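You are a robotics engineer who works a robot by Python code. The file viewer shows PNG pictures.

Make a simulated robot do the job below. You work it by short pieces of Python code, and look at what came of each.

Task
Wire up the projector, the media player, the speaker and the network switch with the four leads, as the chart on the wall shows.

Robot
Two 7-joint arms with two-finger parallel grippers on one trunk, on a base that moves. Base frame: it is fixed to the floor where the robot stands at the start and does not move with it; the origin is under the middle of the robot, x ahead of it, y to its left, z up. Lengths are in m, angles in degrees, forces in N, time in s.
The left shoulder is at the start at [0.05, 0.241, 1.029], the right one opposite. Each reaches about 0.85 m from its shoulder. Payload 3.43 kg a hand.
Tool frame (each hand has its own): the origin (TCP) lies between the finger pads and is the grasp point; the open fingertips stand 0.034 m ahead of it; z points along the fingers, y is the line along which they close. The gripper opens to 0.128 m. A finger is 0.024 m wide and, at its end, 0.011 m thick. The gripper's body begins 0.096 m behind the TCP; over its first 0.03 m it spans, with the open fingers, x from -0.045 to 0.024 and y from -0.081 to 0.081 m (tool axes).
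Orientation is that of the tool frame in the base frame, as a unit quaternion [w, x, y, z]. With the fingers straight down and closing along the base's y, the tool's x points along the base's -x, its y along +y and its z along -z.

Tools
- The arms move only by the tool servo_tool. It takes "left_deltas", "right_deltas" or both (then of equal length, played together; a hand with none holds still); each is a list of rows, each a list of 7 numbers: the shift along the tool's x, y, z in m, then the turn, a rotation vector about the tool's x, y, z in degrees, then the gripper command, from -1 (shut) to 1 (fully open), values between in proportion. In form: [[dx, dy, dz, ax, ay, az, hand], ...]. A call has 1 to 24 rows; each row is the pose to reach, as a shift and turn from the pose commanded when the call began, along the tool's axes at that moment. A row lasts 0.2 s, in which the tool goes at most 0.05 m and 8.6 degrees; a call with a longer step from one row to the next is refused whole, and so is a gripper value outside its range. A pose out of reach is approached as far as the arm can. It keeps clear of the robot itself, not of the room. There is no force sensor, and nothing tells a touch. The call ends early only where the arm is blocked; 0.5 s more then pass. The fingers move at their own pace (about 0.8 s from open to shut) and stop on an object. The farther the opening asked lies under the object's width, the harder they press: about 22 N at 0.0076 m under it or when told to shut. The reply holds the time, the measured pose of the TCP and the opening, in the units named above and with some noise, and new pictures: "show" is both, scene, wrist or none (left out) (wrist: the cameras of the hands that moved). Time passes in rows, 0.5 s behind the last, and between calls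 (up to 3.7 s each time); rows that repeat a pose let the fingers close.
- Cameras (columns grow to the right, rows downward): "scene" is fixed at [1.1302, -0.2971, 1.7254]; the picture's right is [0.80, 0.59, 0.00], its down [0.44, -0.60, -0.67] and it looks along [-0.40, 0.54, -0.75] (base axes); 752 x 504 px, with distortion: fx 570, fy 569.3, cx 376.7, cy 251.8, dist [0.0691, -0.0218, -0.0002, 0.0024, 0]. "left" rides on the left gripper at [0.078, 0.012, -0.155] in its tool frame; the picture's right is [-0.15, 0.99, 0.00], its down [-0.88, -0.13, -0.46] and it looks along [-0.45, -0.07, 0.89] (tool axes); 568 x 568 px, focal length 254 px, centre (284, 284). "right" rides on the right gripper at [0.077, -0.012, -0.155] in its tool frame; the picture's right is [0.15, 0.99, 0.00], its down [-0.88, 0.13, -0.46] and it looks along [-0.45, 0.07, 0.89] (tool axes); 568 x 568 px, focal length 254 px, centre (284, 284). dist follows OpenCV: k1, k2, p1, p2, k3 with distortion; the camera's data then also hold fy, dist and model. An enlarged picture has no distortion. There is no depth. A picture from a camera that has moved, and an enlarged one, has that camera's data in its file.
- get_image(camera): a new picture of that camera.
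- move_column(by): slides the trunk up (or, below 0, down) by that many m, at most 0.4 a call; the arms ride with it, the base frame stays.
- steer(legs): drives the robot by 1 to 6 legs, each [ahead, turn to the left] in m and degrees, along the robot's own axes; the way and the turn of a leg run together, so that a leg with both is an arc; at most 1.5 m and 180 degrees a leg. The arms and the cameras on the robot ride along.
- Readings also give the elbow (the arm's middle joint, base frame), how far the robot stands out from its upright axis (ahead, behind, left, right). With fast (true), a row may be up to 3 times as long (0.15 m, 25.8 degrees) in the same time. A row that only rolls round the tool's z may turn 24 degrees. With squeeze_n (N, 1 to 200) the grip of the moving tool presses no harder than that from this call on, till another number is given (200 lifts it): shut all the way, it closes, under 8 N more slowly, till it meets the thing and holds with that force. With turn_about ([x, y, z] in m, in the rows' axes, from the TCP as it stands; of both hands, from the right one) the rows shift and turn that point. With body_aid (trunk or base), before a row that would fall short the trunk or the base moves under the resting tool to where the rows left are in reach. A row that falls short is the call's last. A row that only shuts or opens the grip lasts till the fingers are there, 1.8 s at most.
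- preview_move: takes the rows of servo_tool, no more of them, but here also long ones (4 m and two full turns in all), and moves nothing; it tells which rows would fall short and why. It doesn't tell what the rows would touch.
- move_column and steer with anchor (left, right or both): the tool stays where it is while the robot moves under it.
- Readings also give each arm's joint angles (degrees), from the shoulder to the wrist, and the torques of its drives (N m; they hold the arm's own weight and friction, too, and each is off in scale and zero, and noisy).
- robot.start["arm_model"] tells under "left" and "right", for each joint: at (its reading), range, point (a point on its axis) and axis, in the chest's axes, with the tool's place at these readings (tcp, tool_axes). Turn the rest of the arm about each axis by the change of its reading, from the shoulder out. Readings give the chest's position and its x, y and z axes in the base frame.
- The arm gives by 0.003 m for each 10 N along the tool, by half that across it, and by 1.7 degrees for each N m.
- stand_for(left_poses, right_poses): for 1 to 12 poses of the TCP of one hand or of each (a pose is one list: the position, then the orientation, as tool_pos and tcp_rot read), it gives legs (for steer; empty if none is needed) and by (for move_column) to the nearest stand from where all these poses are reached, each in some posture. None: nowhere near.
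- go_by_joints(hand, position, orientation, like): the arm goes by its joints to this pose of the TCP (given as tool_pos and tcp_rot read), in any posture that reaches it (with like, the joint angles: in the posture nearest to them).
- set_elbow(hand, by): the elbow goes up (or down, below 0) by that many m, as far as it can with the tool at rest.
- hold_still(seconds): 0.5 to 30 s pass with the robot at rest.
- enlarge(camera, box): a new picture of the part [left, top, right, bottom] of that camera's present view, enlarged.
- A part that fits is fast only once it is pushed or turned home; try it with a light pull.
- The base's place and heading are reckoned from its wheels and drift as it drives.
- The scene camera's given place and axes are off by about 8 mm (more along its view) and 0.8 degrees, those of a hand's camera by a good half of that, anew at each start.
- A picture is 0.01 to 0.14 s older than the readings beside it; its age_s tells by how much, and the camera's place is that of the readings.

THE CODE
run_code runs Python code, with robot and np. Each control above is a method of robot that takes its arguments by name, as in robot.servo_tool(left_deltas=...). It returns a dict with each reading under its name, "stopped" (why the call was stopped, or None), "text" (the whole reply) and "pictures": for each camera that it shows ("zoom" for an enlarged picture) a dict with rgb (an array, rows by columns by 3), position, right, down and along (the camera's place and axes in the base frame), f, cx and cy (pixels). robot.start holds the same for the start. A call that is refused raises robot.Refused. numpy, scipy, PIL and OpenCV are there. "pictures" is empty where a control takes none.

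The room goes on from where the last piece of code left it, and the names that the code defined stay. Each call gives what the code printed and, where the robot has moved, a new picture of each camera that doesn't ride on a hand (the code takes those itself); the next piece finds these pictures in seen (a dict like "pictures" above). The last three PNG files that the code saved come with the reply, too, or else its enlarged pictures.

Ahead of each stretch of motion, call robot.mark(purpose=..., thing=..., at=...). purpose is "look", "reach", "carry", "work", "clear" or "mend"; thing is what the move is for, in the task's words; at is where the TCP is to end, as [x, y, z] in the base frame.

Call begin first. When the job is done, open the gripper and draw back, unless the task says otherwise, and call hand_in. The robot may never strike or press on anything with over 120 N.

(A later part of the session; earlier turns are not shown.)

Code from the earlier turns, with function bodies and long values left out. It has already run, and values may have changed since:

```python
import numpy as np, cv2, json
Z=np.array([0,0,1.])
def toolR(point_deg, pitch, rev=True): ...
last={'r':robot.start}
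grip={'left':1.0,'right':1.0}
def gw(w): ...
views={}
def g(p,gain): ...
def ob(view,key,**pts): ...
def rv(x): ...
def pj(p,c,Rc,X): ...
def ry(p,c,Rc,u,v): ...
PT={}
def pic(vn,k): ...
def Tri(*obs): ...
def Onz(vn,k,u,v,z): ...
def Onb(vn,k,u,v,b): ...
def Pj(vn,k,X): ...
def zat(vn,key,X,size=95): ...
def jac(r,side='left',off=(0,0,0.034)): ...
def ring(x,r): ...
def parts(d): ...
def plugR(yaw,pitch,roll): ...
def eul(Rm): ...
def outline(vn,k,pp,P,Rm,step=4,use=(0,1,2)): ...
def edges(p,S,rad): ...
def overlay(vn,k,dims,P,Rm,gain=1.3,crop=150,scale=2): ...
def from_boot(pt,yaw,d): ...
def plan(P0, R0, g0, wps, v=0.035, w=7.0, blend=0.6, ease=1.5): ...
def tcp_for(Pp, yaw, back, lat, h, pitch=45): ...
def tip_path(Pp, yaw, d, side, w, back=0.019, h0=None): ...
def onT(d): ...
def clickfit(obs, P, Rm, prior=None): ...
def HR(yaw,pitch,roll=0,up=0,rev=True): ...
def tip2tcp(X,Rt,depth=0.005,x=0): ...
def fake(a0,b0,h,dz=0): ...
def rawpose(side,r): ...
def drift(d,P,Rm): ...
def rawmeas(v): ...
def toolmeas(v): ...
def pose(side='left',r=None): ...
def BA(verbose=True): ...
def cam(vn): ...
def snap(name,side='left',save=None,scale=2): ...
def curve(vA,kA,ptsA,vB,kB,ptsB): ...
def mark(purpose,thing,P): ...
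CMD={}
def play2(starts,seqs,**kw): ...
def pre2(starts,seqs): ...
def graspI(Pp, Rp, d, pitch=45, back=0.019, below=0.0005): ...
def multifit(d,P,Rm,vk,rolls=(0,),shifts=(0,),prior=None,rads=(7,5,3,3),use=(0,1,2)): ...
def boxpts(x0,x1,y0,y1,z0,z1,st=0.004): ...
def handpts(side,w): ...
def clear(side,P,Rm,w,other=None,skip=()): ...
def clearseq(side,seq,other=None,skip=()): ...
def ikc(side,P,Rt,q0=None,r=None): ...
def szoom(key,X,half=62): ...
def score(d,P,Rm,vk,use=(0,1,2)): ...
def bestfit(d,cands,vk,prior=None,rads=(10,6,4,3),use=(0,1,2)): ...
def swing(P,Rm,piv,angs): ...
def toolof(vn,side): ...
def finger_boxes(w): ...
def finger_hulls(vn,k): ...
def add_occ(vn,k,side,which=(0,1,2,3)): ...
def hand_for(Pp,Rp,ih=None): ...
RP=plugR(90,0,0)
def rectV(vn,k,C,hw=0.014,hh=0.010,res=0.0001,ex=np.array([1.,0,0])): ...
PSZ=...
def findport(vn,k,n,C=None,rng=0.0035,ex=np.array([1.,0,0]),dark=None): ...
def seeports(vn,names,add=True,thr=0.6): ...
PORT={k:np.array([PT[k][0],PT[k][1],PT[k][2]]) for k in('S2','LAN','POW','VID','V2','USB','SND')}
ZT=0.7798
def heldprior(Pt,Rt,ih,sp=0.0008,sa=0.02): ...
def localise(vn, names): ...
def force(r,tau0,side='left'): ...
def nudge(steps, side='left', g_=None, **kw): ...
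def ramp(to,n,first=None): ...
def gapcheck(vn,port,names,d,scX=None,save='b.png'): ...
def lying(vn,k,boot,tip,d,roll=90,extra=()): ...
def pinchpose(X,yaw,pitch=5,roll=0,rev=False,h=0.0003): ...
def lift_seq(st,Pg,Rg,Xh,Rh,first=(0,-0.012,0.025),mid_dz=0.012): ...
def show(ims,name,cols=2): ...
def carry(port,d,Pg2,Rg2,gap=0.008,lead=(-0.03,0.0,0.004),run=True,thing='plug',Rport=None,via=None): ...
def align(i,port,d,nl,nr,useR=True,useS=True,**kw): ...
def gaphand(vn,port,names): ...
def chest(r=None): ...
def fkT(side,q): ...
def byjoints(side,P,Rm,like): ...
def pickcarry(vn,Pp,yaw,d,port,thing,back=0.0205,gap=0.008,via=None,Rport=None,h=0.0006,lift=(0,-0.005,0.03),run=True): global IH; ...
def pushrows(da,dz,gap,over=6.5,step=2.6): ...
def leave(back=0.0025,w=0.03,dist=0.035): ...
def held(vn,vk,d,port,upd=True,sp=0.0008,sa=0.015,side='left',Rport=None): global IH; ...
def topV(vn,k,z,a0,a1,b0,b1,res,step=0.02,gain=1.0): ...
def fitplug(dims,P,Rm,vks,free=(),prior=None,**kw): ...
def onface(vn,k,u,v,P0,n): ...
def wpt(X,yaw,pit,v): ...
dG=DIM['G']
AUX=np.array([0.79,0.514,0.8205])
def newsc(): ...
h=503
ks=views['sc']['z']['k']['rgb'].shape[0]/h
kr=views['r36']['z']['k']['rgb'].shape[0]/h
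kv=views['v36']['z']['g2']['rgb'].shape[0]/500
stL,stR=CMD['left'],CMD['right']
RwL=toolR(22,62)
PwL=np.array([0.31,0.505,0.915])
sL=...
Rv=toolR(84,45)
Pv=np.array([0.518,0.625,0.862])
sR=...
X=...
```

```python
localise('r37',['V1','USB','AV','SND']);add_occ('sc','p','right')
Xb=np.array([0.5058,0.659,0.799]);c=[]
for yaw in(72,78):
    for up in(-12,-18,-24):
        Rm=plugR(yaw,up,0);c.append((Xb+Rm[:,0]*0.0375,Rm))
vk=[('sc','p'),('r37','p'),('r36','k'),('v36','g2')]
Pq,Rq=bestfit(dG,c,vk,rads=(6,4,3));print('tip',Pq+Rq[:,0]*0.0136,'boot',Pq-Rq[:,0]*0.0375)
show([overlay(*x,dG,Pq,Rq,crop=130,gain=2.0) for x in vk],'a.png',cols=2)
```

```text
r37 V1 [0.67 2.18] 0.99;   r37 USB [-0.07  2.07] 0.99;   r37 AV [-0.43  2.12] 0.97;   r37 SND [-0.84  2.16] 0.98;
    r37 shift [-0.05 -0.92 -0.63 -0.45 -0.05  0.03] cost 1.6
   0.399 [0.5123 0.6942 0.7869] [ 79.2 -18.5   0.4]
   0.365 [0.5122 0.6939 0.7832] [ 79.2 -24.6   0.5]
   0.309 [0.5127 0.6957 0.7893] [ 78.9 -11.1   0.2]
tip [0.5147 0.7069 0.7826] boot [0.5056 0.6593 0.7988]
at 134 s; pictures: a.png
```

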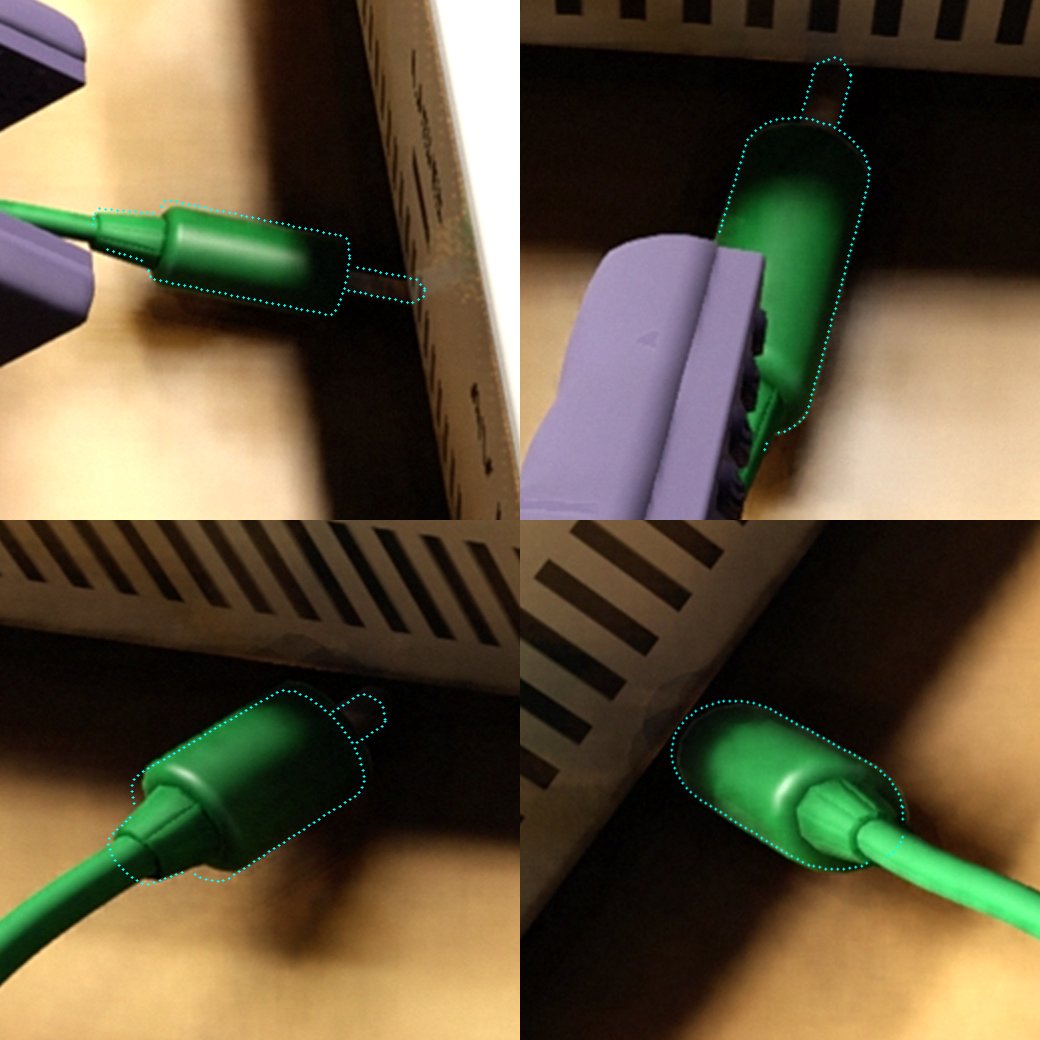

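```python
RAUX=plugR(87.7,0,0)
Rp=plugR(79.5,-18.5,8);Pi,Ri=graspI(Pq,Rp,{'T':11.5},back=0.0205,below=0.001);IH=(Ri.T@(Pq-Pi),Ri.T@Rp)
st=toolof('r37','right');print(st[0]-CMD['right'][0])
g0=gw(0.02)
s1=plan(*st,g0,[(Pi-Ri[:,2]*0.02+Ri[:,1]*0.001,Ri,g0,0.012),(Pi+Ri[:,1]*0.0005,Ri,None,0.007)],ease=1)+[(Pi,Ri,-1)]
Pa,Ra=hand_for(AUX-RAUX[:,0]*(0.0136+0.012),RAUX)
def hp(P,yaw,up,roll,v): return (*hand_for(np.array(P),plugR(yaw,up,roll)),None,v)
s2=plan(Pi,Ri,-1,[(Pi-Rp[:,0]*0.016,Ri,None,0.008),hp((0.535,0.63,0.86),80,-18,5,0.022),hp((0.60,0.515,0.90),82,-20,0,0.028),hp((0.70,0.478,0.875),85,-16,0,0.028),hp((0.783,0.473,0.83),87.7,-3,0,0.025),(Pa,Ra,None,0.01)])
clearseq('right',s1[:-1]+[(p,r_,gw(0.012)) for p,r_,_ in s2],[(*CMD['left'],grip['left'])])
tips=np.array([p+r_@IH[0]+(r_@IH[1])[:,0]*0.0136 for p,r_,_ in s2]);print(np.round(tips[8:],3))
Xh_=np.vstack([handpts('right',0.02)@r_.T+p for p,r_,_ in s1[-4:]]);b_=np.array(((0.4597,0.480),(0.675,0.704),(0.822,0.834)));print('black plug',np.linalg.norm(np.maximum(np.maximum(b_[:,0]-Xh_,Xh_-b_[:,1]),0),axis=1).min())
ok=pre2({'right':st},{'right':s1+s2})
```

```text
[ 0.0001 -0.     -0.0008]
right clear {'proj': (0.006, 7), 'spk': (0.026, 22), 'table': (0.004, 7)}
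[[0.564 0.596 0.872]
 [0.576 0.573 0.88 ]
 [0.589 0.551 0.887]
 [0.604 0.531 0.892]
 [0.626 0.519 0.889]
 [0.649 0.51  0.884]
 [0.673 0.501 0.878]
 [0.696 0.494 0.872]
 [0.717 0.491 0.863]
 [0.737 0.489 0.853]
 [0.757 0.488 0.843]
 [0.775 0.488 0.833]
 [0.785 0.492 0.827]
 [0.789 0.499 0.822]
 [0.79  0.502 0.82 ]]
black plug 0.002863813752688162
32 rows: every row is in reach
at 134 s; pictures: scene
```

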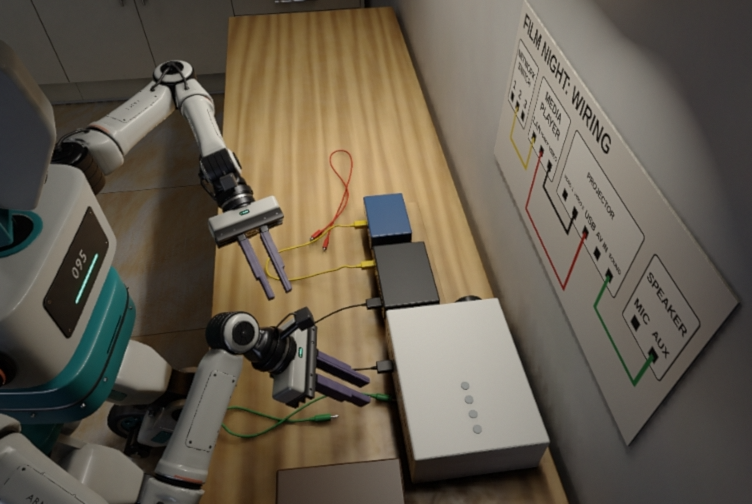

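```python
mark('reach','green lead plug',Pi);r=play2({'right':st},{'right':s1});print(Pi)
if not r['stopped'] and abs(r['right_grip_width']-0.0115)<0.003:
    mark('carry','green lead plug to speaker AUX',Pa);r=play2({'right':CMD['right']},{'right':s2});print(Pa)
snap('v38');snap('r38','right');X=AUX-[0,0.014,0];zat('r38','p',X);zat('v38','p',X)
show([g(views['r38']['full'],1.3),g(views['r38']['z']['p'],1.8),g(views['v38']['full'],1.2),g(views['v38']['z']['p'],1.8)],'a.png',cols=2)
```

```text
t 136.4 stopped None P [0.5115 0.6679 0.8229] z [-0.015   0.4598 -0.8879] y [ 0.9641 -0.2287 -0.1347] w 0.01 q [69.0, 22.8, -58.0, 87.2, -131.0, 91.1, 58.7] elbow [0.7119 0.3571 0.9305]
[0.5111 0.6679 0.8225]
t 141.3 stopped None P [0.7863 0.4516 0.8454] z [ 0.029   0.7055 -0.7081] y [ 0.9991 -0.0429 -0.0018] w 0.01 q [68.0, 104.9, -74.9, 132.5, -115.1, 42.0, 36.4] elbow [0.8663 0.0011 1.0548]
[0.7875 0.4524 0.8463]
at 142 s; pictures: scene, a.png
```

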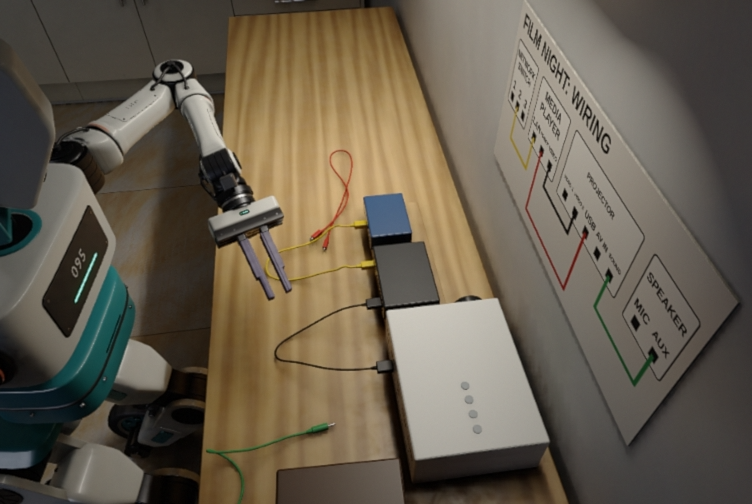

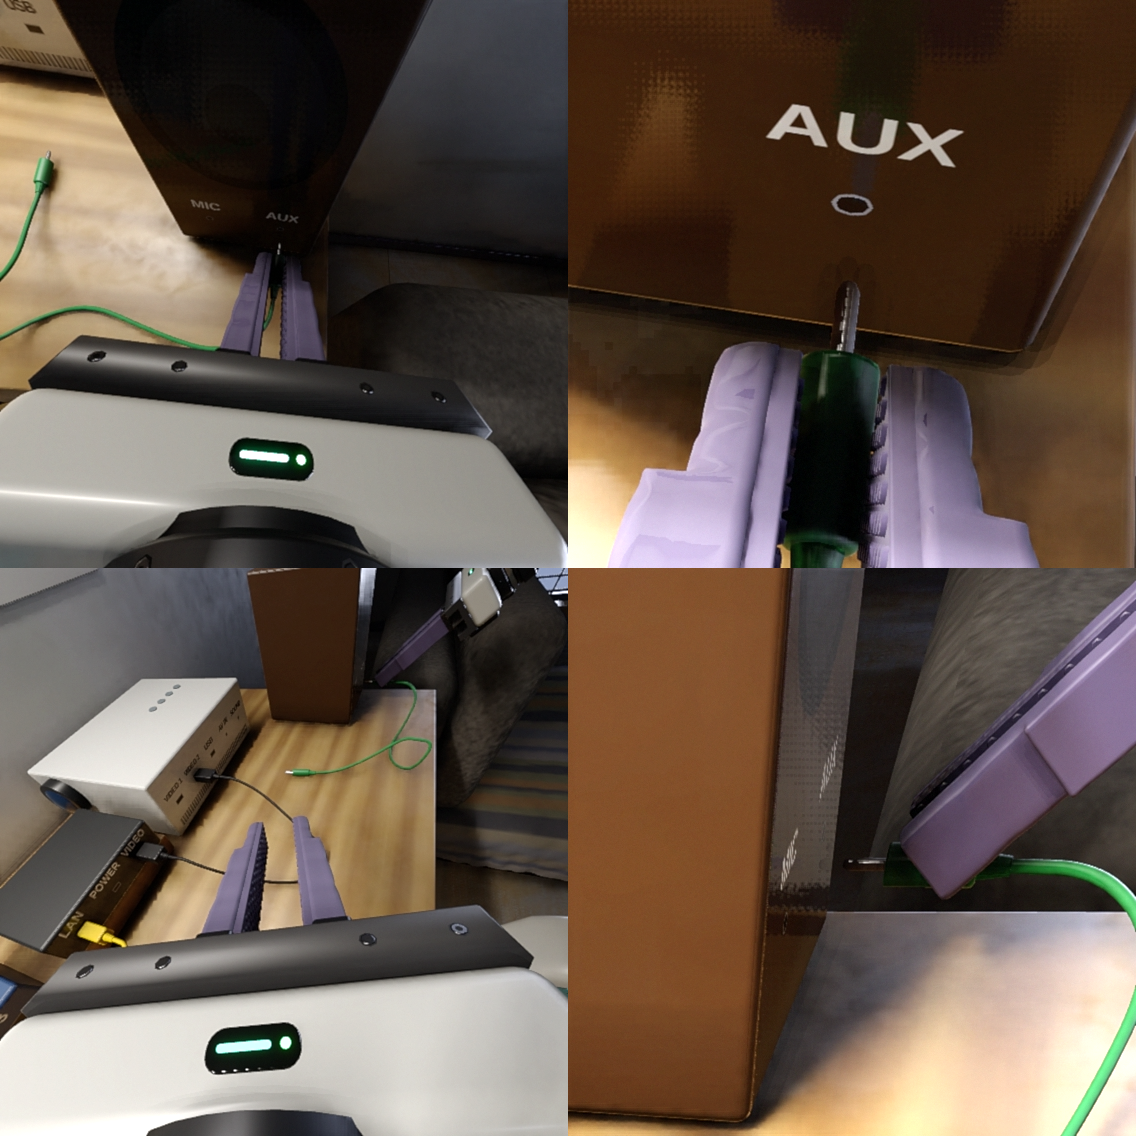

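```python
localise('v38',['LAN','POW','V1','USB','AV','SND']);localise('r38',['USB'])
zat('v38','q',AUX+[-0.01,-0.005,0],size=48)
im=views['v38']['z']['q'];print(im['rgb'].shape,Pj('v38','q',AUX))
show([cv2.resize(g(im,2.0),None,fx=1.6,fy=1.6,interpolation=cv2.INTER_CUBIC),cv2.resize(g(views['v38']['z']['p'],2.2)[150:400,150:400],None,fx=3.6,fy=3.6,interpolation=cv2.INTER_CUBIC)],'a.png')
```

```text
v38 LAN [ 0.14 -1.33] 0.08;   v38 POW [-0.01  0.23] 0.96;   v38 V1 [-0.47  0.21] 0.99;   v38 USB [-0.73  0.29] 0.98;   v38 AV [-1.05  0.41] 0.98;   v38 SND [-1.45  0.36] 0.98;
    v38 shift [-0.27 -0.52  0.25  0.06 -0.43 -0.91] cost 1.1
   r38 USB [0.93 0.08] 0.99;
    r38 shift [-0.31 -0.19  0.1   0.15  0.22  0.94] cost 0.4
(568, 568, 3) [269.2133 257.5182]
at 143 s; pictures: a.png
```

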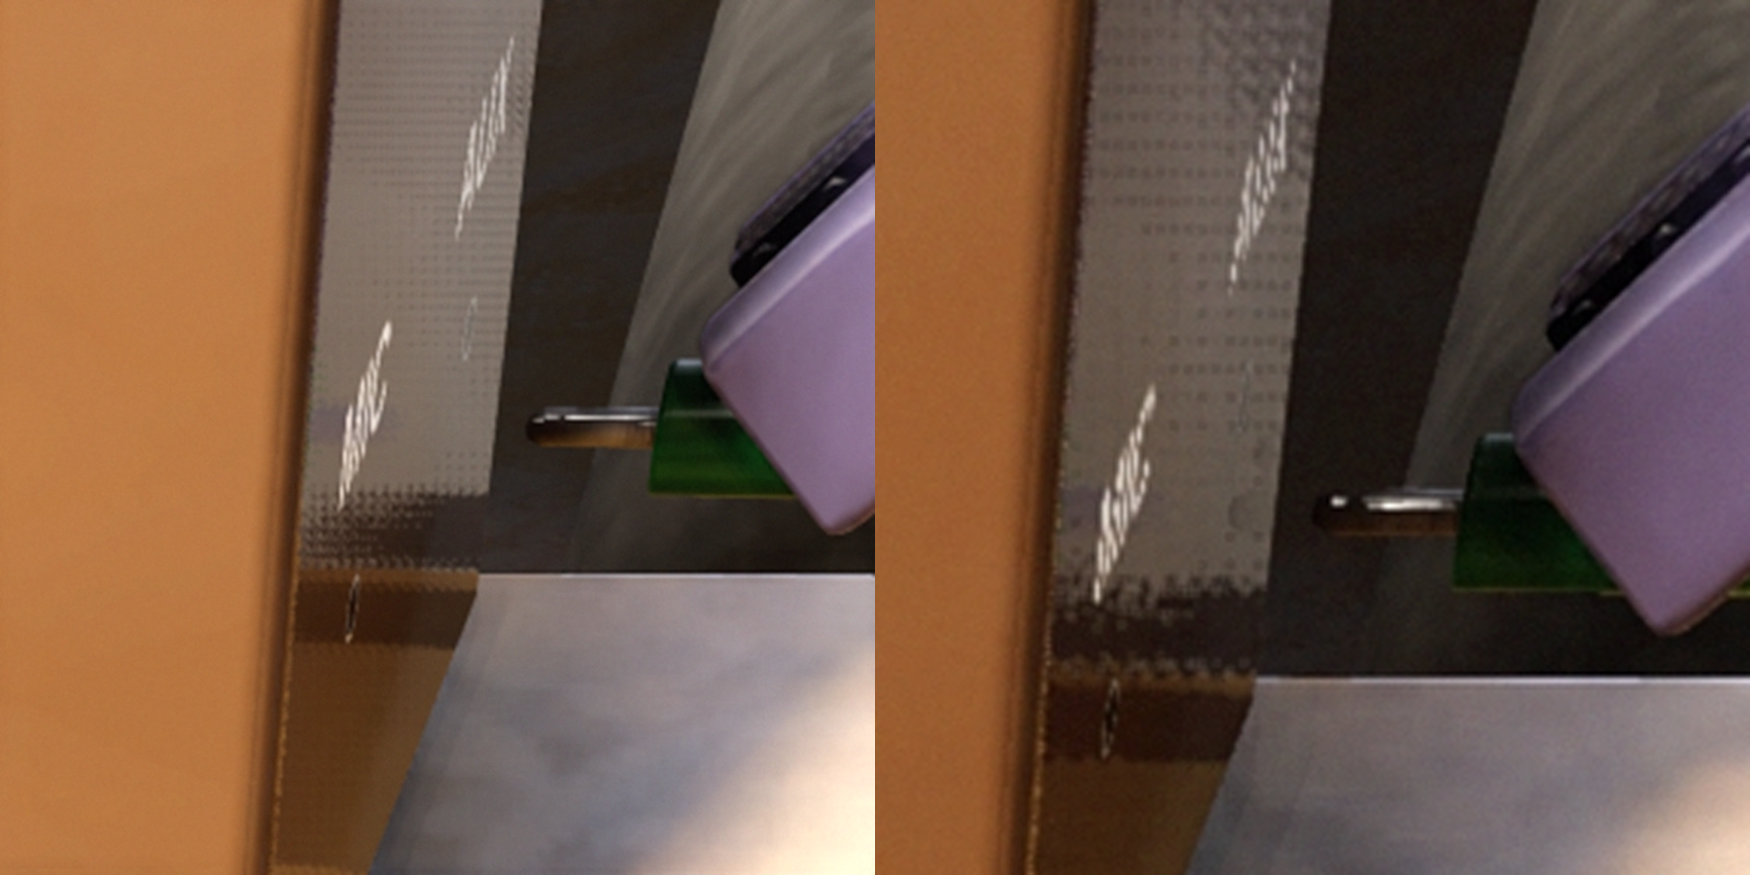

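```python
s_=875/568
PSZ['AUX']=(4.7,);PSZ['MIC']=(4.7,)
A_,e=Tri(('v38','q',469.5/s_,328/s_),('r38','p',284.5,205));print('AUX',A_,e)
zat('r38','m',[0.728,0.511,0.828]);exS=plugR(-2.3,0,0)[:,0]
uvm,o,q_=findport('r38','m','MIC',C=np.array([0.728,0.512,0.828]),rng=0.006,ex=exS,dark=False);print(o,q_)
M_,e=Tri(('v38','q',353/s_,608/s_),('r38','m',*uvm));print('MIC',M_,e,np.degrees(np.arctan2(*(A_-M_)[[1,0]])),np.linalg.norm(A_-M_))
uva,o,q_=findport('r38','p','AUX',C=A_,ex=exS,dark=False);print(uva,o,q_)
print('tip',Tri(('v38','q',527/s_,427/s_),('r38','p',282,283)))
Pq,Rq,Pt,Rt=held('r38',[('r38','p'),('v38','q')],dG,A_,side='right',Rport=RAUX,sp=0.0015,sa=0.04);print(eul(Rq))
```

```text
AUX [0.7883 0.5089 0.8278] [0.0001, 0.0001]
[ 0.1825 -1.5608] 0.8576558232307434
MIC [0.7285 0.5114 0.8276] [0.0001, 0.0001] -2.414984354281005 0.05985833952509423
[284.2983 205.0464] [-0.0241  0.0982] 0.9019213318824768
tip (array([0.7894, 0.5018, 0.8177]), [0.0001, 0.0001])
   0.365 [0.7888 0.4867 0.8205] [87.7 -0.3  0.1]
   0.351 [0.7887 0.4868 0.8205] [87.7 -0.   0.1]
   0.324 [0.7888 0.4878 0.8205] [87.9  0.   0.1]
in hand [ 0.0069 -0.0004  0.0427] prior [0.0073 0.     0.0437] [ 0.2 -0.2  0. ] | tip-port mm [ 1.02 -8.61 -7.32] | body gap 22.21
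[87.7443 -0.298   0.062 ]
at 143 s; pictures: a.png
```

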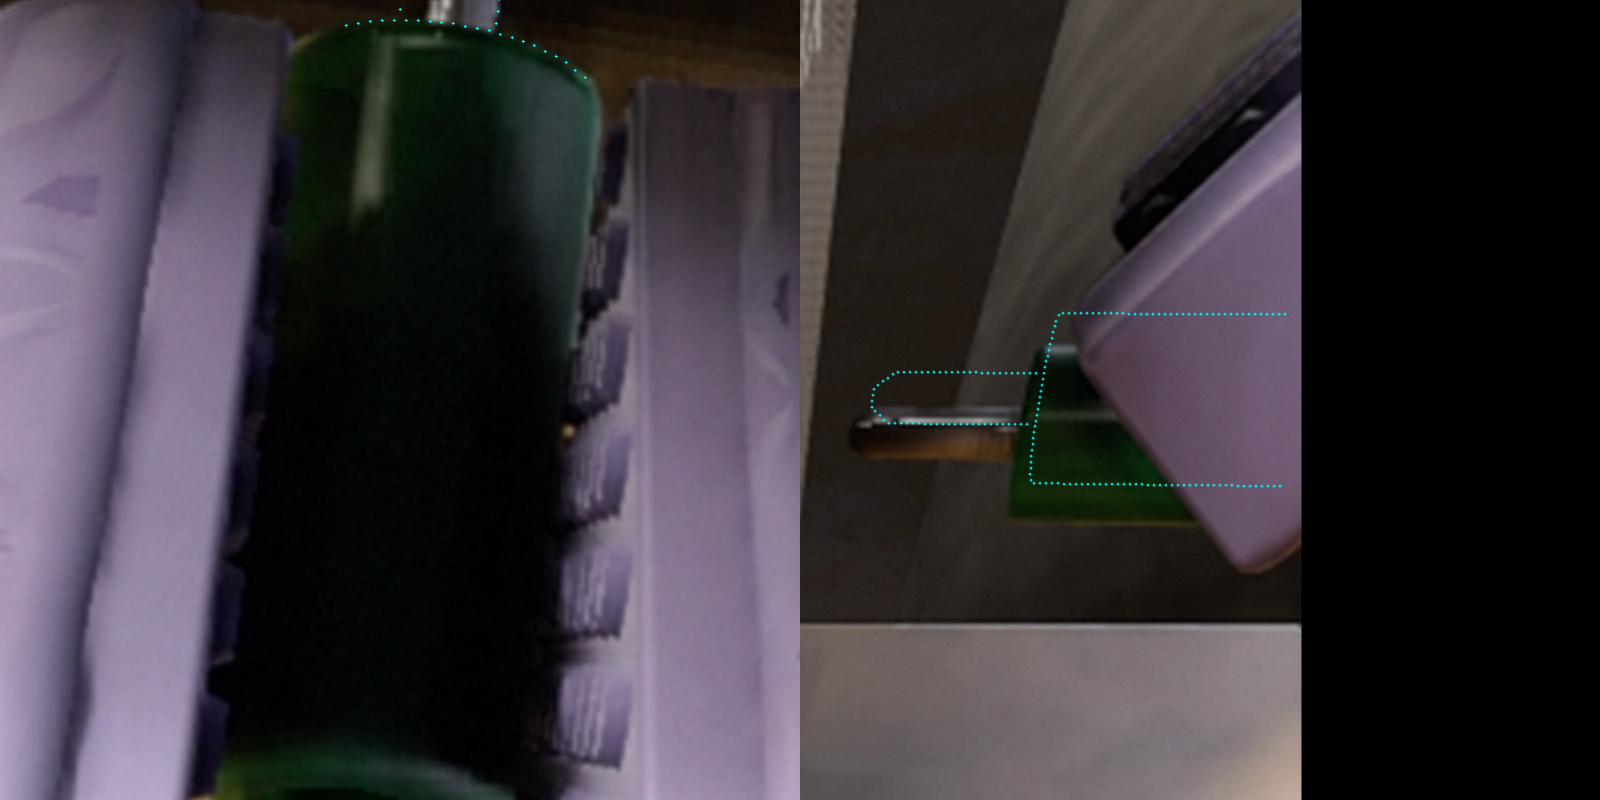

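```python
AUX=A_.copy();PORT['AUX']=AUX;PT['AUX']=AUX;PT['MIC']=M_;RAUX=plugR(87.6,0,0)
add_occ('v38','q','right');add_occ('v38','p','right')
tip=np.array([0.7894,0.5018,0.8177]);c=[(tip-plugR(87.7,u,0)[:,0]*0.0136,plugR(87.7,u,0)) for u in(-2,0,2)]
vk=[('r38','p'),('v38','q'),('v38','p')]
Pq,Rq=bestfit(dG,c,vk,rads=(4,3,2));print('tip',Pq+Rq[:,0]*0.0136);IH=(Rt.T@(Pq-Pt),Rt.T@Rq);print(IH[0])
print('tip-port in port frame',RAUX.T@(Pq+Rq[:,0]*0.0136-AUX)*1000)
show([overlay(*x,dG,Pq,Rq,crop=200,scale=2,gain=2) for x in vk[:2]],'a.png',cols=2)
```

```text
0.682 [0.7889 0.488  0.8178] [88.1  0.1  0. ]
   0.677 [0.7889 0.488  0.8177] [88.   0.2 -0. ]
   0.644 [0.7889 0.4881 0.8176] [88.1  0.7 -0. ]
tip [0.7894 0.5016 0.8178]
[ 0.0059 -0.0003  0.0456]
tip-port in port frame [-7.2784 -1.4149 -9.9657]
at 143 s; pictures: a.png
```

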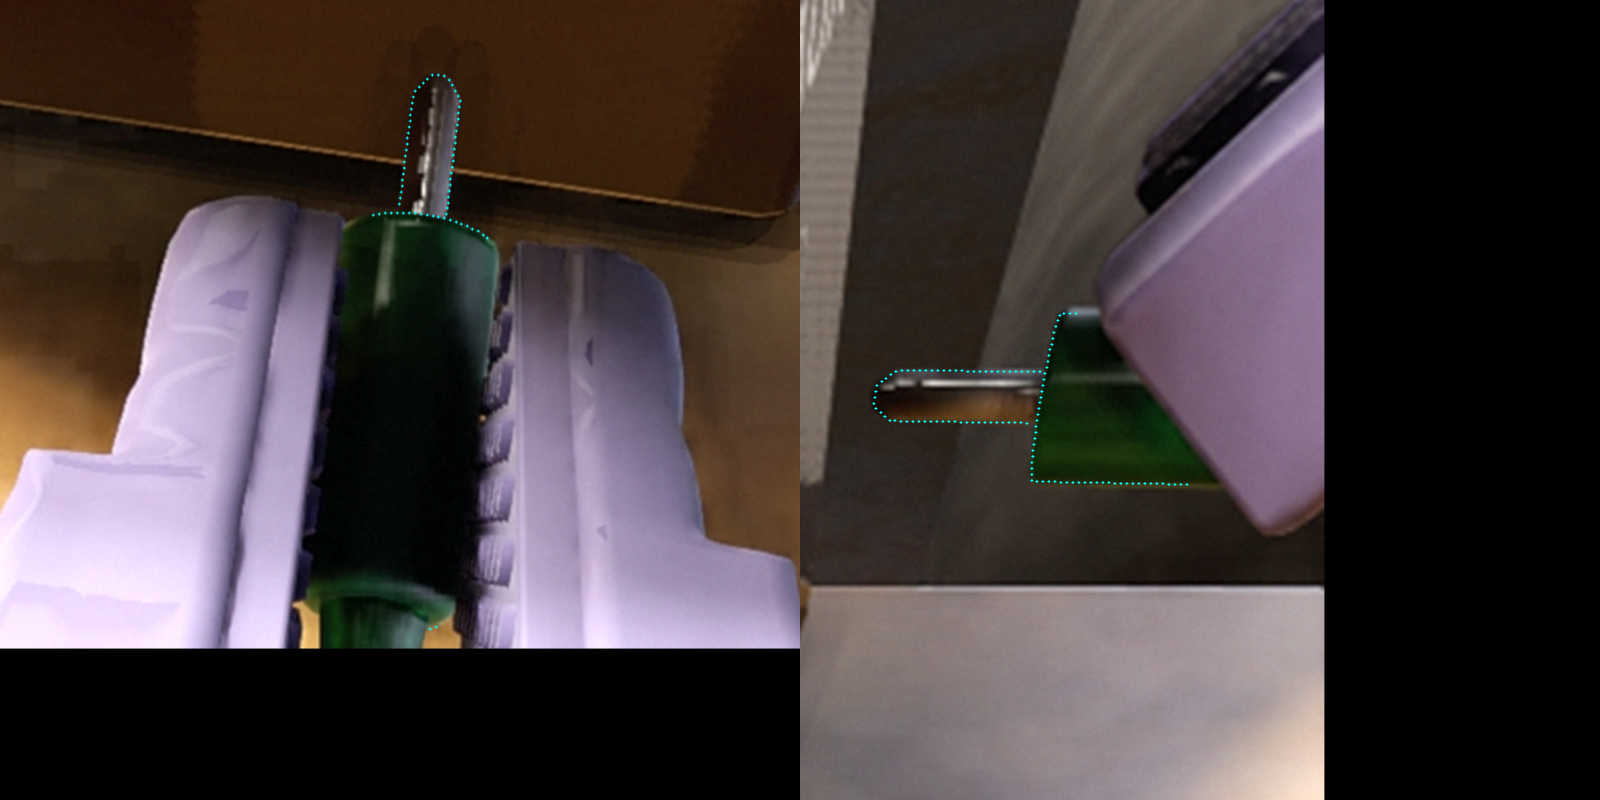

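```python
def alignG(i,port,Rport,nl,nr,size=48,d=None,useS=False):
    global IH
    d=d or dG;vn,rn='v%d'%i,'r%d'%i;X=port-Rport[:,0]*0.012;snap(vn);snap(rn,'right');zat(rn,'p',X);zat(vn,'q',X,size=size);localise(vn,nl);localise(rn,nr);add_occ(vn,'q','right');vk=[(rn,'p'),(vn,'q')]
    if useS: szoom('h',X);add_occ('sc','h','right');vk.append(('sc','h'))
    Pt,Rt=toolof(rn,'right');P0_,R0_=Pt+Rt@IH[0],Rt@IH[1]
    c=[(P0_+R0_@np.array([x,0,z]),R0_) for x in(-0.001,0,0.001) for z in(-0.0024,-0.0012,0,0.0012)]
    Pq,Rq=bestfit(d,c,vk,rads=(4,3,2),prior=heldprior(Pt,Rt,IH,0.003,0.05));ih=(Rt.T@(Pq-Pt),Rt.T@Rq);print('IH',ih[0],'was',IH[0]);IH=ih
    e=Rport.T@(Pq+Rq[:,0]*d['l']/1000-port)*1000;print('tip-port (ahead,left,up) mm',np.round(e,2),'body gap',round((port-Pq)@Rport[:,0]*1000,2),'eul',np.round(eul(Rq),1))
    show([overlay(*x,d,Pq,Rq,crop=200 if x[0]!='sc' else 100,scale=2 if x[0]!='sc' else 4,gain=1.8) for x in vk],'a.png',cols=len(vk));return e
def inport(steps,Rport): return [Rport@np.array(s) for s in steps]
mark('carry','green lead plug to speaker AUX',CMD['right'][0]+[-0.0013,0.004,0.01])
r=nudge(inport([[0.5,0.5,3.5],[1.8,1.1,8],[3.8,1.4,10]],RAUX),'right')
e=alignG(39,AUX,RAUX,['POW','V1','USB','AV','SND'],['USB','MIC','AUX']);tau0=np.array(last['r']['right_joint torques'])
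```

```text
t 143.5 stopped None P [0.7864 0.4562 0.8567] z [ 0.029   0.7055 -0.7081] y [ 0.9991 -0.0429 -0.0018] w 0.01 q [68.7, 104.1, -72.8, 132.1, -112.8, 44.3, 35.4] elbow [0.8694 0.0053 1.0554]
   v39 POW [0.04 0.21] 0.96;   v39 V1 [-0.4   0.19] 0.99;   v39 USB [-0.64  0.26] 0.98;   v39 AV [-0.94  0.39] 0.97;   v39 SND [-1.34  0.31] 0.98;
    v39 shift [-0.3  -0.49  0.24  0.06 -0.42 -0.86] cost 1.2
   r39 USB [2.21 1.15] 0.99;   r39 MIC [1.38 1.93] 0.82;   r39 AUX [1.08 1.48] 0.84;
    r39 shift [-0.99 -0.59 -0.52  0.09  0.02  1.54] cost 3.0
   0.797 [0.7879 0.4923 0.8286] [88.2  0.5  0.1]
   0.791 [0.7879 0.4923 0.8286] [88.2  0.5  0.1]
   0.783 [0.7879 0.4923 0.8285] [88.2  0.5  0.1]
IH [ 0.0061 -0.0003  0.0449] was [ 0.0059 -0.0003  0.0456]
tip-port (ahead,left,up) mm [-3.   -0.16  0.99] body gap 16.64 eul [88.2  0.5  0.1]
at 144 s; pictures: scene, a.png
```

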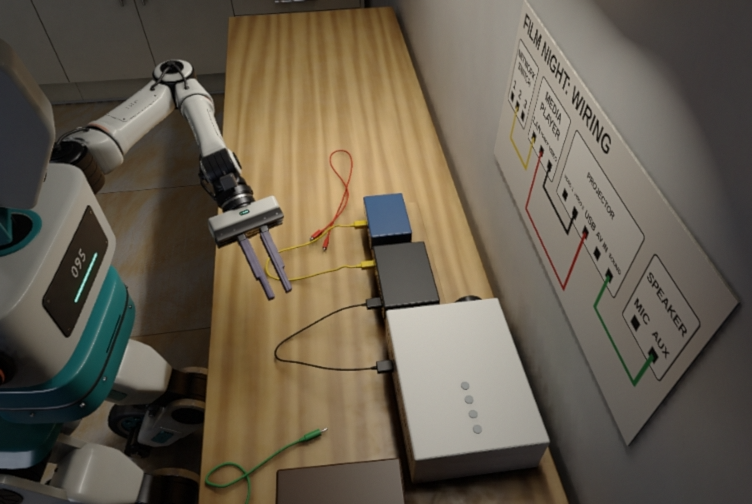

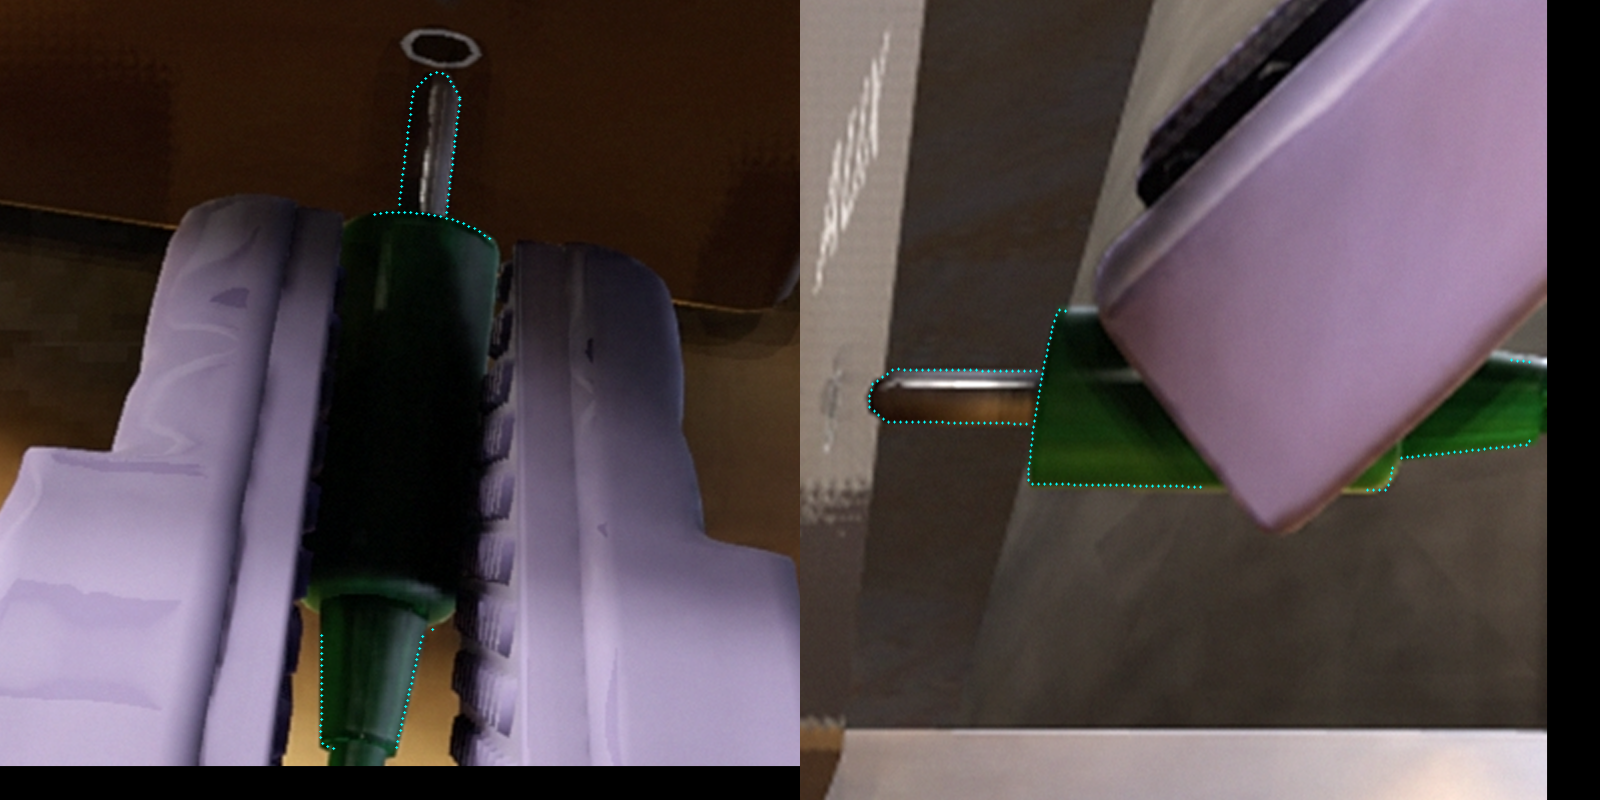

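```python
def pushP(e,gap,Rport,over=6.5,step=2.6): return inport([[b,a,z] for a,b,z in pushrows(-e[1],-e[2],gap,over,step)],Rport)
mark('work','green lead plug into speaker AUX',CMD['right'][0]+RAUX[:,0]*0.0166)
r=nudge(pushP(e*[1,1,0.9],16.6,RAUX,over=6),'right');print(force(r,tau0,'right'))
def lookG(i,port,Rport,nl,size=48):
    vn,rn='v%d'%i,'r%d'%i;X=port-Rport[:,0]*0.008;snap(vn);snap(rn,'right');zat(rn,'p',X);zat(vn,'q',X,size=size);localise(vn,nl)
    show([cv2.resize(g(views[rn]['z']['p'],1.8),None,fx=1.5,fy=1.5,interpolation=cv2.INTER_CUBIC),cv2.resize(g(views[vn]['z']['q'],1.8),None,fx=1.5,fy=1.5,interpolation=cv2.INTER_CUBIC)],'a.png')
lookG(40,AUX,RAUX,['POW','V1','USB','AV','SND']);print('MIC expected',Pj('v40','q',PT['MIC'])*1.5+[852,0])
```

```text
t 145.8 stopped None P [0.7874 0.4739 0.8557] z [ 0.0339  0.6996 -0.7137] y [ 0.9988 -0.049  -0.0006] w 0.01 q [68.6, 99.8, -71.5, 129.1, -113.1, 46.9, 35.8] elbow [0.8726 0.0263 1.0451]
[-0.8 10.2 -0.1]
   v40 POW [-0.38  0.87] 0.96;   v40 V1 [-0.74  0.95] 0.99;   v40 USB [-0.99  1.11] 0.98;   v40 AV [-1.33  1.27] 0.98;   v40 SND [-1.75  1.24] 0.98;
    v40 shift [ 0.1  -0.41 -0.31 -0.68  0.18 -1.  ] cost 1.0
MIC expected [1084.1211  701.3019]
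at 146 s; pictures: scene, a.png
```

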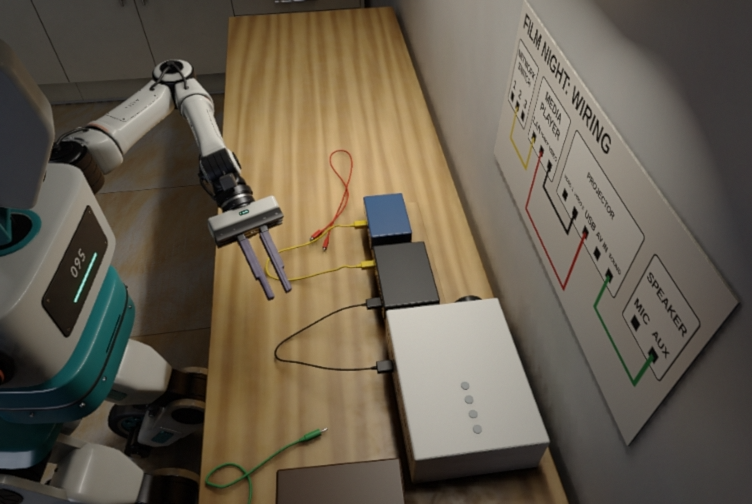

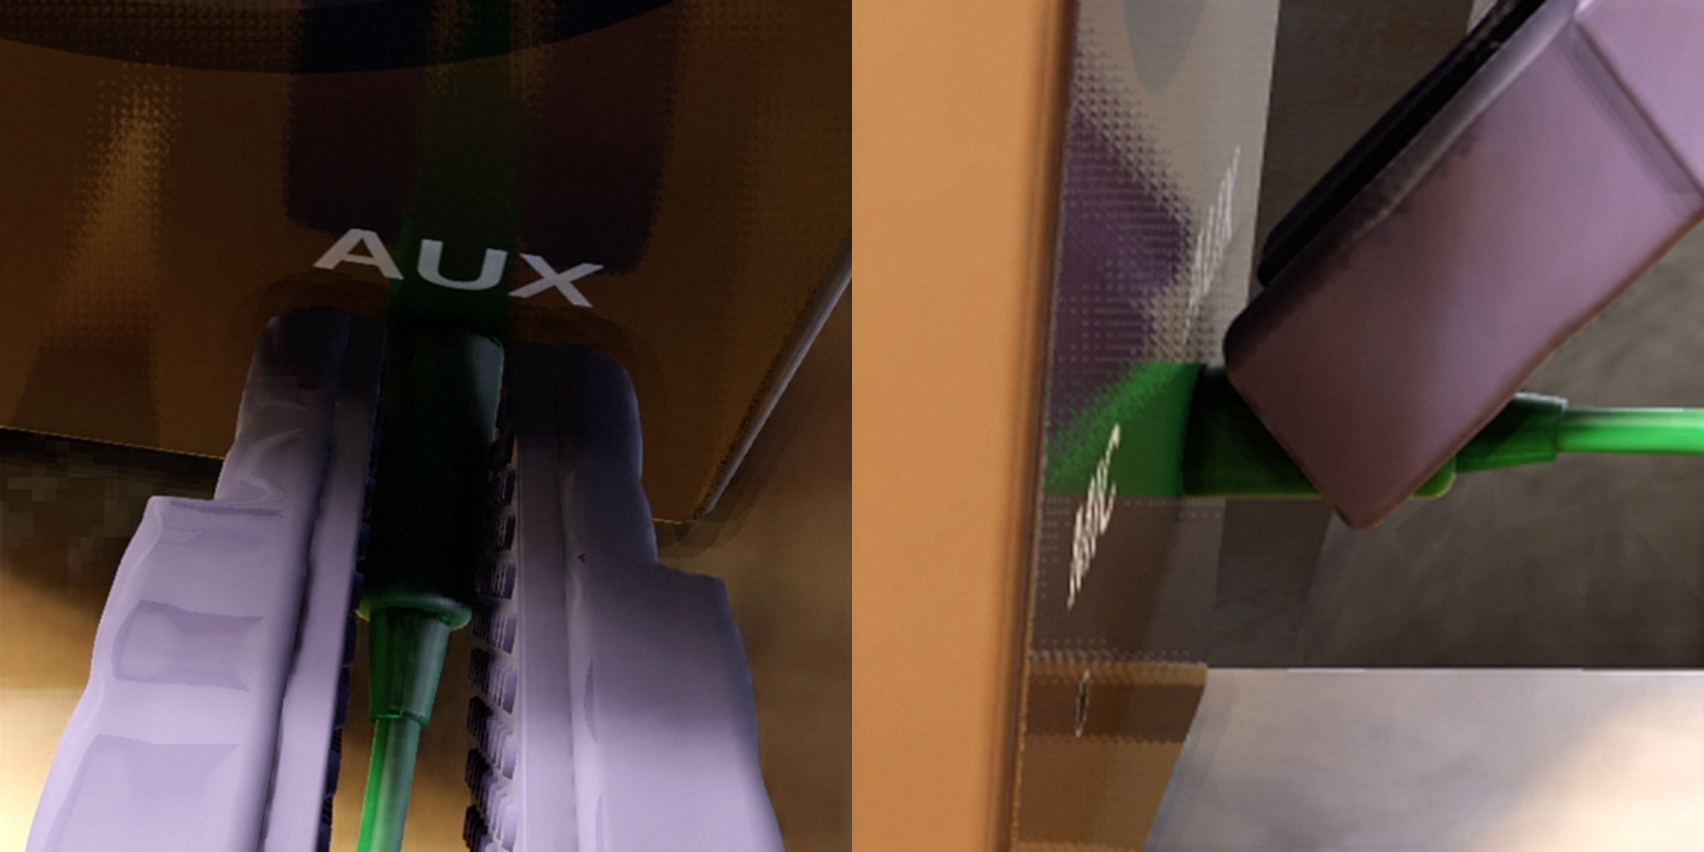

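```python
mark('work','light pull on the green plug in AUX',CMD['right'][0]-RAUX[:,0]*0.0085)
r=nudge(inport(ramp([-8.5,0,-0.3],3),RAUX),'right');print(force(r,tau0,'right'))
lookG(41,AUX,RAUX,['POW','V1','USB','AV','SND']);print('MIC expected',Pj('v41','q',PT['MIC'])*1.5+[852,0])
X=np.array([0.55,0.56,ZT]);szoom('g',X);zat('v41','g',X);show([g(views['sc']['z']['g'],1.3),g(views['v41']['z']['g'],1.3),g(views['v41']['full'],1.2)],'b.png',cols=3)
```

```text
t 146.7 stopped None P [0.7878 0.4741 0.8561] z [ 0.0324  0.7099 -0.7035] y [ 0.9989 -0.0465 -0.001 ] w 0.01 q [68.2, 100.9, -72.1, 129.8, -114.1, 44.9, 36.3] elbow [0.8727 0.0244 1.0491]
[ -1.2 -12.    4.6]
   v41 POW [-0.06  0.98] 0.96;   v41 V1 [-0.32  0.96] 0.99;   v41 USB [-0.44  1.04] 0.98;   v41 AV [-0.7   1.15] 0.97;   v41 SND [-1.05  1.1 ] 0.98;
    v41 shift [-0.1  -0.35 -0.42 -0.78  0.05 -0.39] cost 1.0
MIC expected [1098.6252  696.1187]
at 147 s; pictures: scene, a.png, b.png
```

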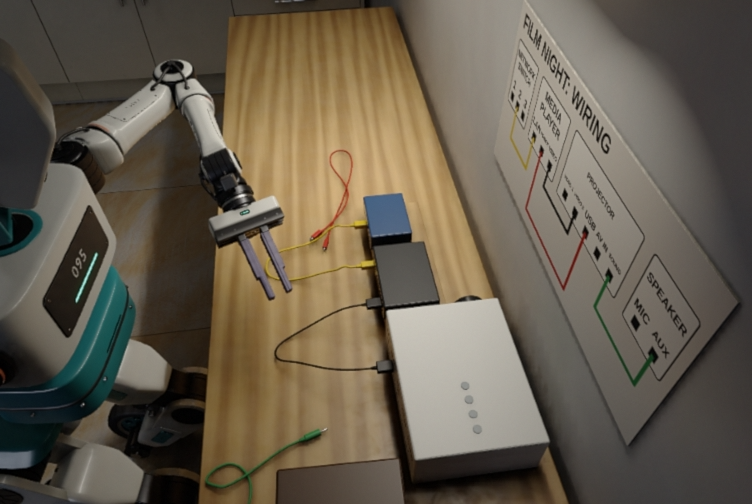

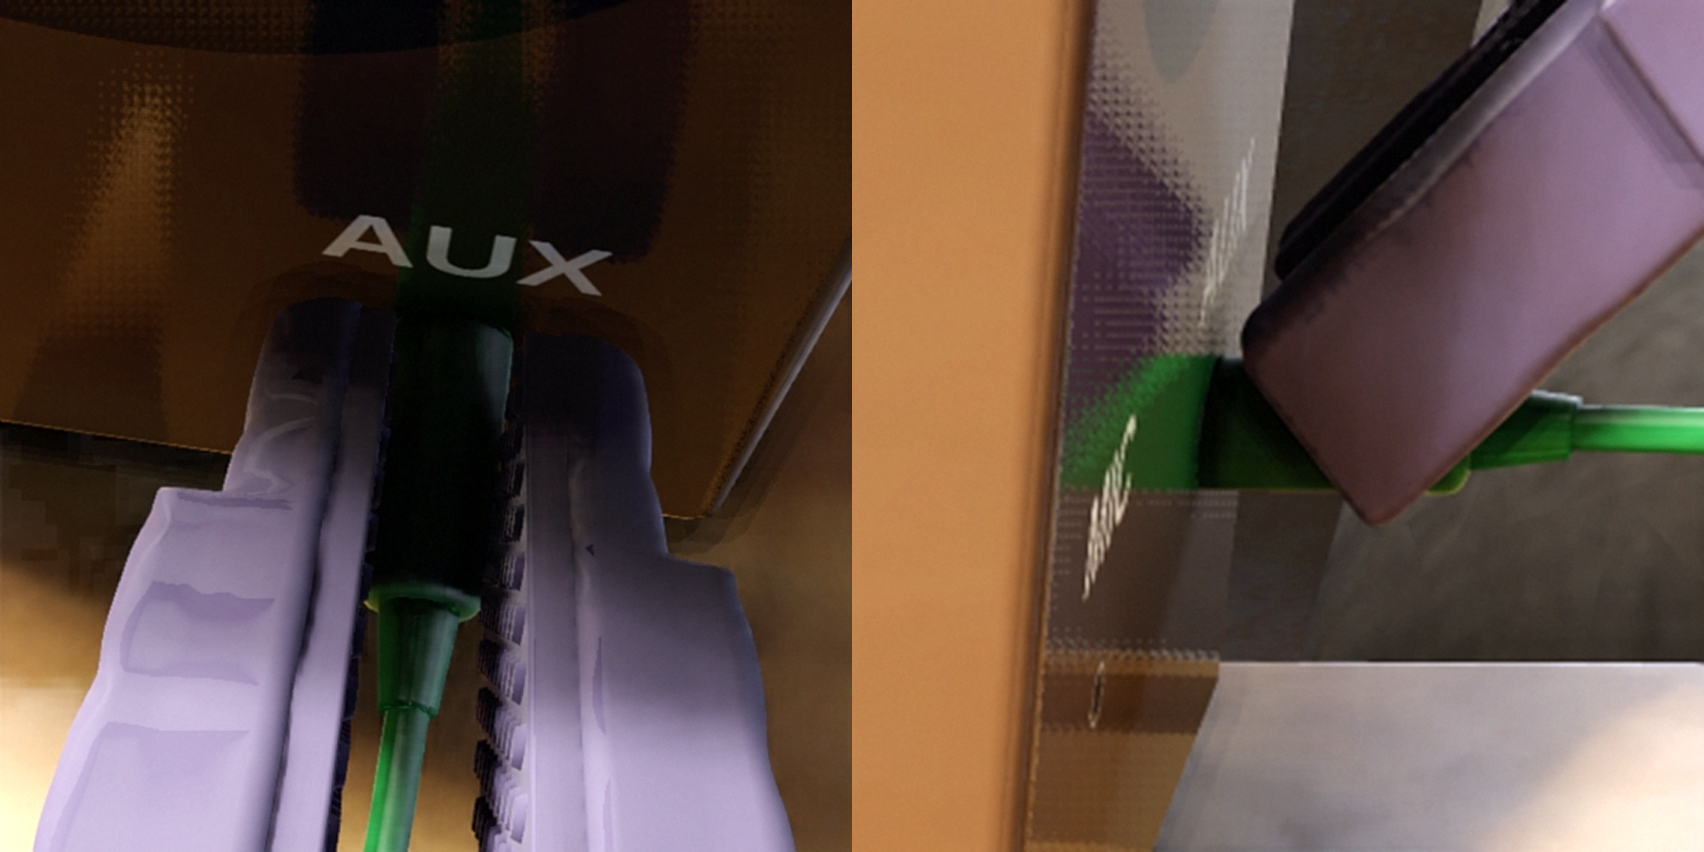

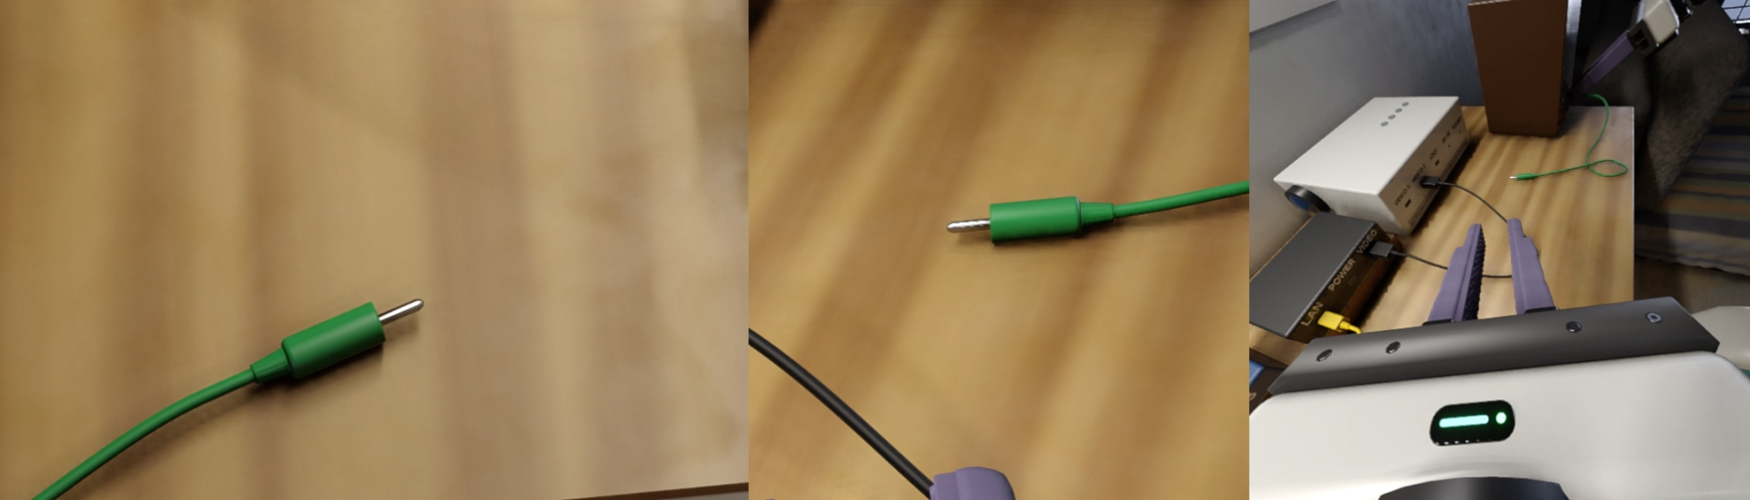

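```python
k=views['sc']['z']['g']['rgb'].shape[1]/749
Pp,Rp_=lying('sc','g',(252*k,374*k),(423*k,302*k),dG,roll=0,extra=[('v41','g')]);yaw=eul(Rp_)[0]
def leaveR(back=0.0025,w=0.026,dist=0.035,Rport=RP):
    st=(CMD['right'][0]+Rport[:,0]*back,CMD['right'][1]);return st,[(*st,gw(w))]*2,(st[0]-st[1][:,2]*dist,st[1],None,0.015)
st,s0,w0=leaveR(Rport=RAUX)
Pp=np.r_[Pp[:2],ZT+0.00576];Rp=plugR(yaw,0,0);Pi,Ri=graspI(Pp,Rp,{'T':11.52},back=0.0205,below=-0.0006);IH=(Ri.T@(Pp-Pi),Ri.T@Rp)
s1=s0+plan(*st,gw(0.026),[w0,((0.715,0.45,0.893),toolR(90,33),None,0.03),((0.625,0.478,0.885),toolR(98,32),None,0.03),(Pi+Z*0.022-Rp[:,0]*0.008,Ri,None,0.025),(Pi,Ri,None,0.008)])+[(Pi,Ri,-1)]
RS=plugR(90,0,-27);SND=PORT['SND'];Pa,Ra=hand_for(SND-RS[:,0]*(0.0136+0.006),RS)
s2=plan(Pi,Ri,-1,[(Pi+[0,0.004,0.025],Ri,None,0.014),hp((0.595,0.625,0.838),95,0,-22,0.022),hp(SND-[0.002,0.036,-0.002],90,0,-27,0.016),(Pa,Ra,None,0.008)])
oth=[(*CMD['left'],grip['left'])]
clearseq('right',s1[3:-1],oth);clearseq('right',[(p,r_,gw(0.012)) for p,r_,_ in s2],oth);print(clear('right',*hand_for(SND,RS),0.026))
ok=pre2({'right':CMD['right']},{'right':s1+s2})
```

```text
P [0.5549 0.5646 0.7859] eul [106.7  -0.7   0. ] sd [0.08 0.09 0.08] [0.2 0.1 0.2] rms 0.37 {}
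right clear {'spk': (0.019, 0), 'table': (-0.0, 14)}
right clear {'proj': (0.023, 12), 'spk': (0.022, 12), 'table': (0.004, 0)}
{'switch': 0.3467168752467421, 'player': 0.17602882678010984, 'riser': 0.17847804683890586, 'proj': 0.0034294372515228932, 'spk': 0.022459627319837194, 'table': 0.03180663434143882}
32 rows: every row is in reach
at 147 s; pictures: scene, a.png
```

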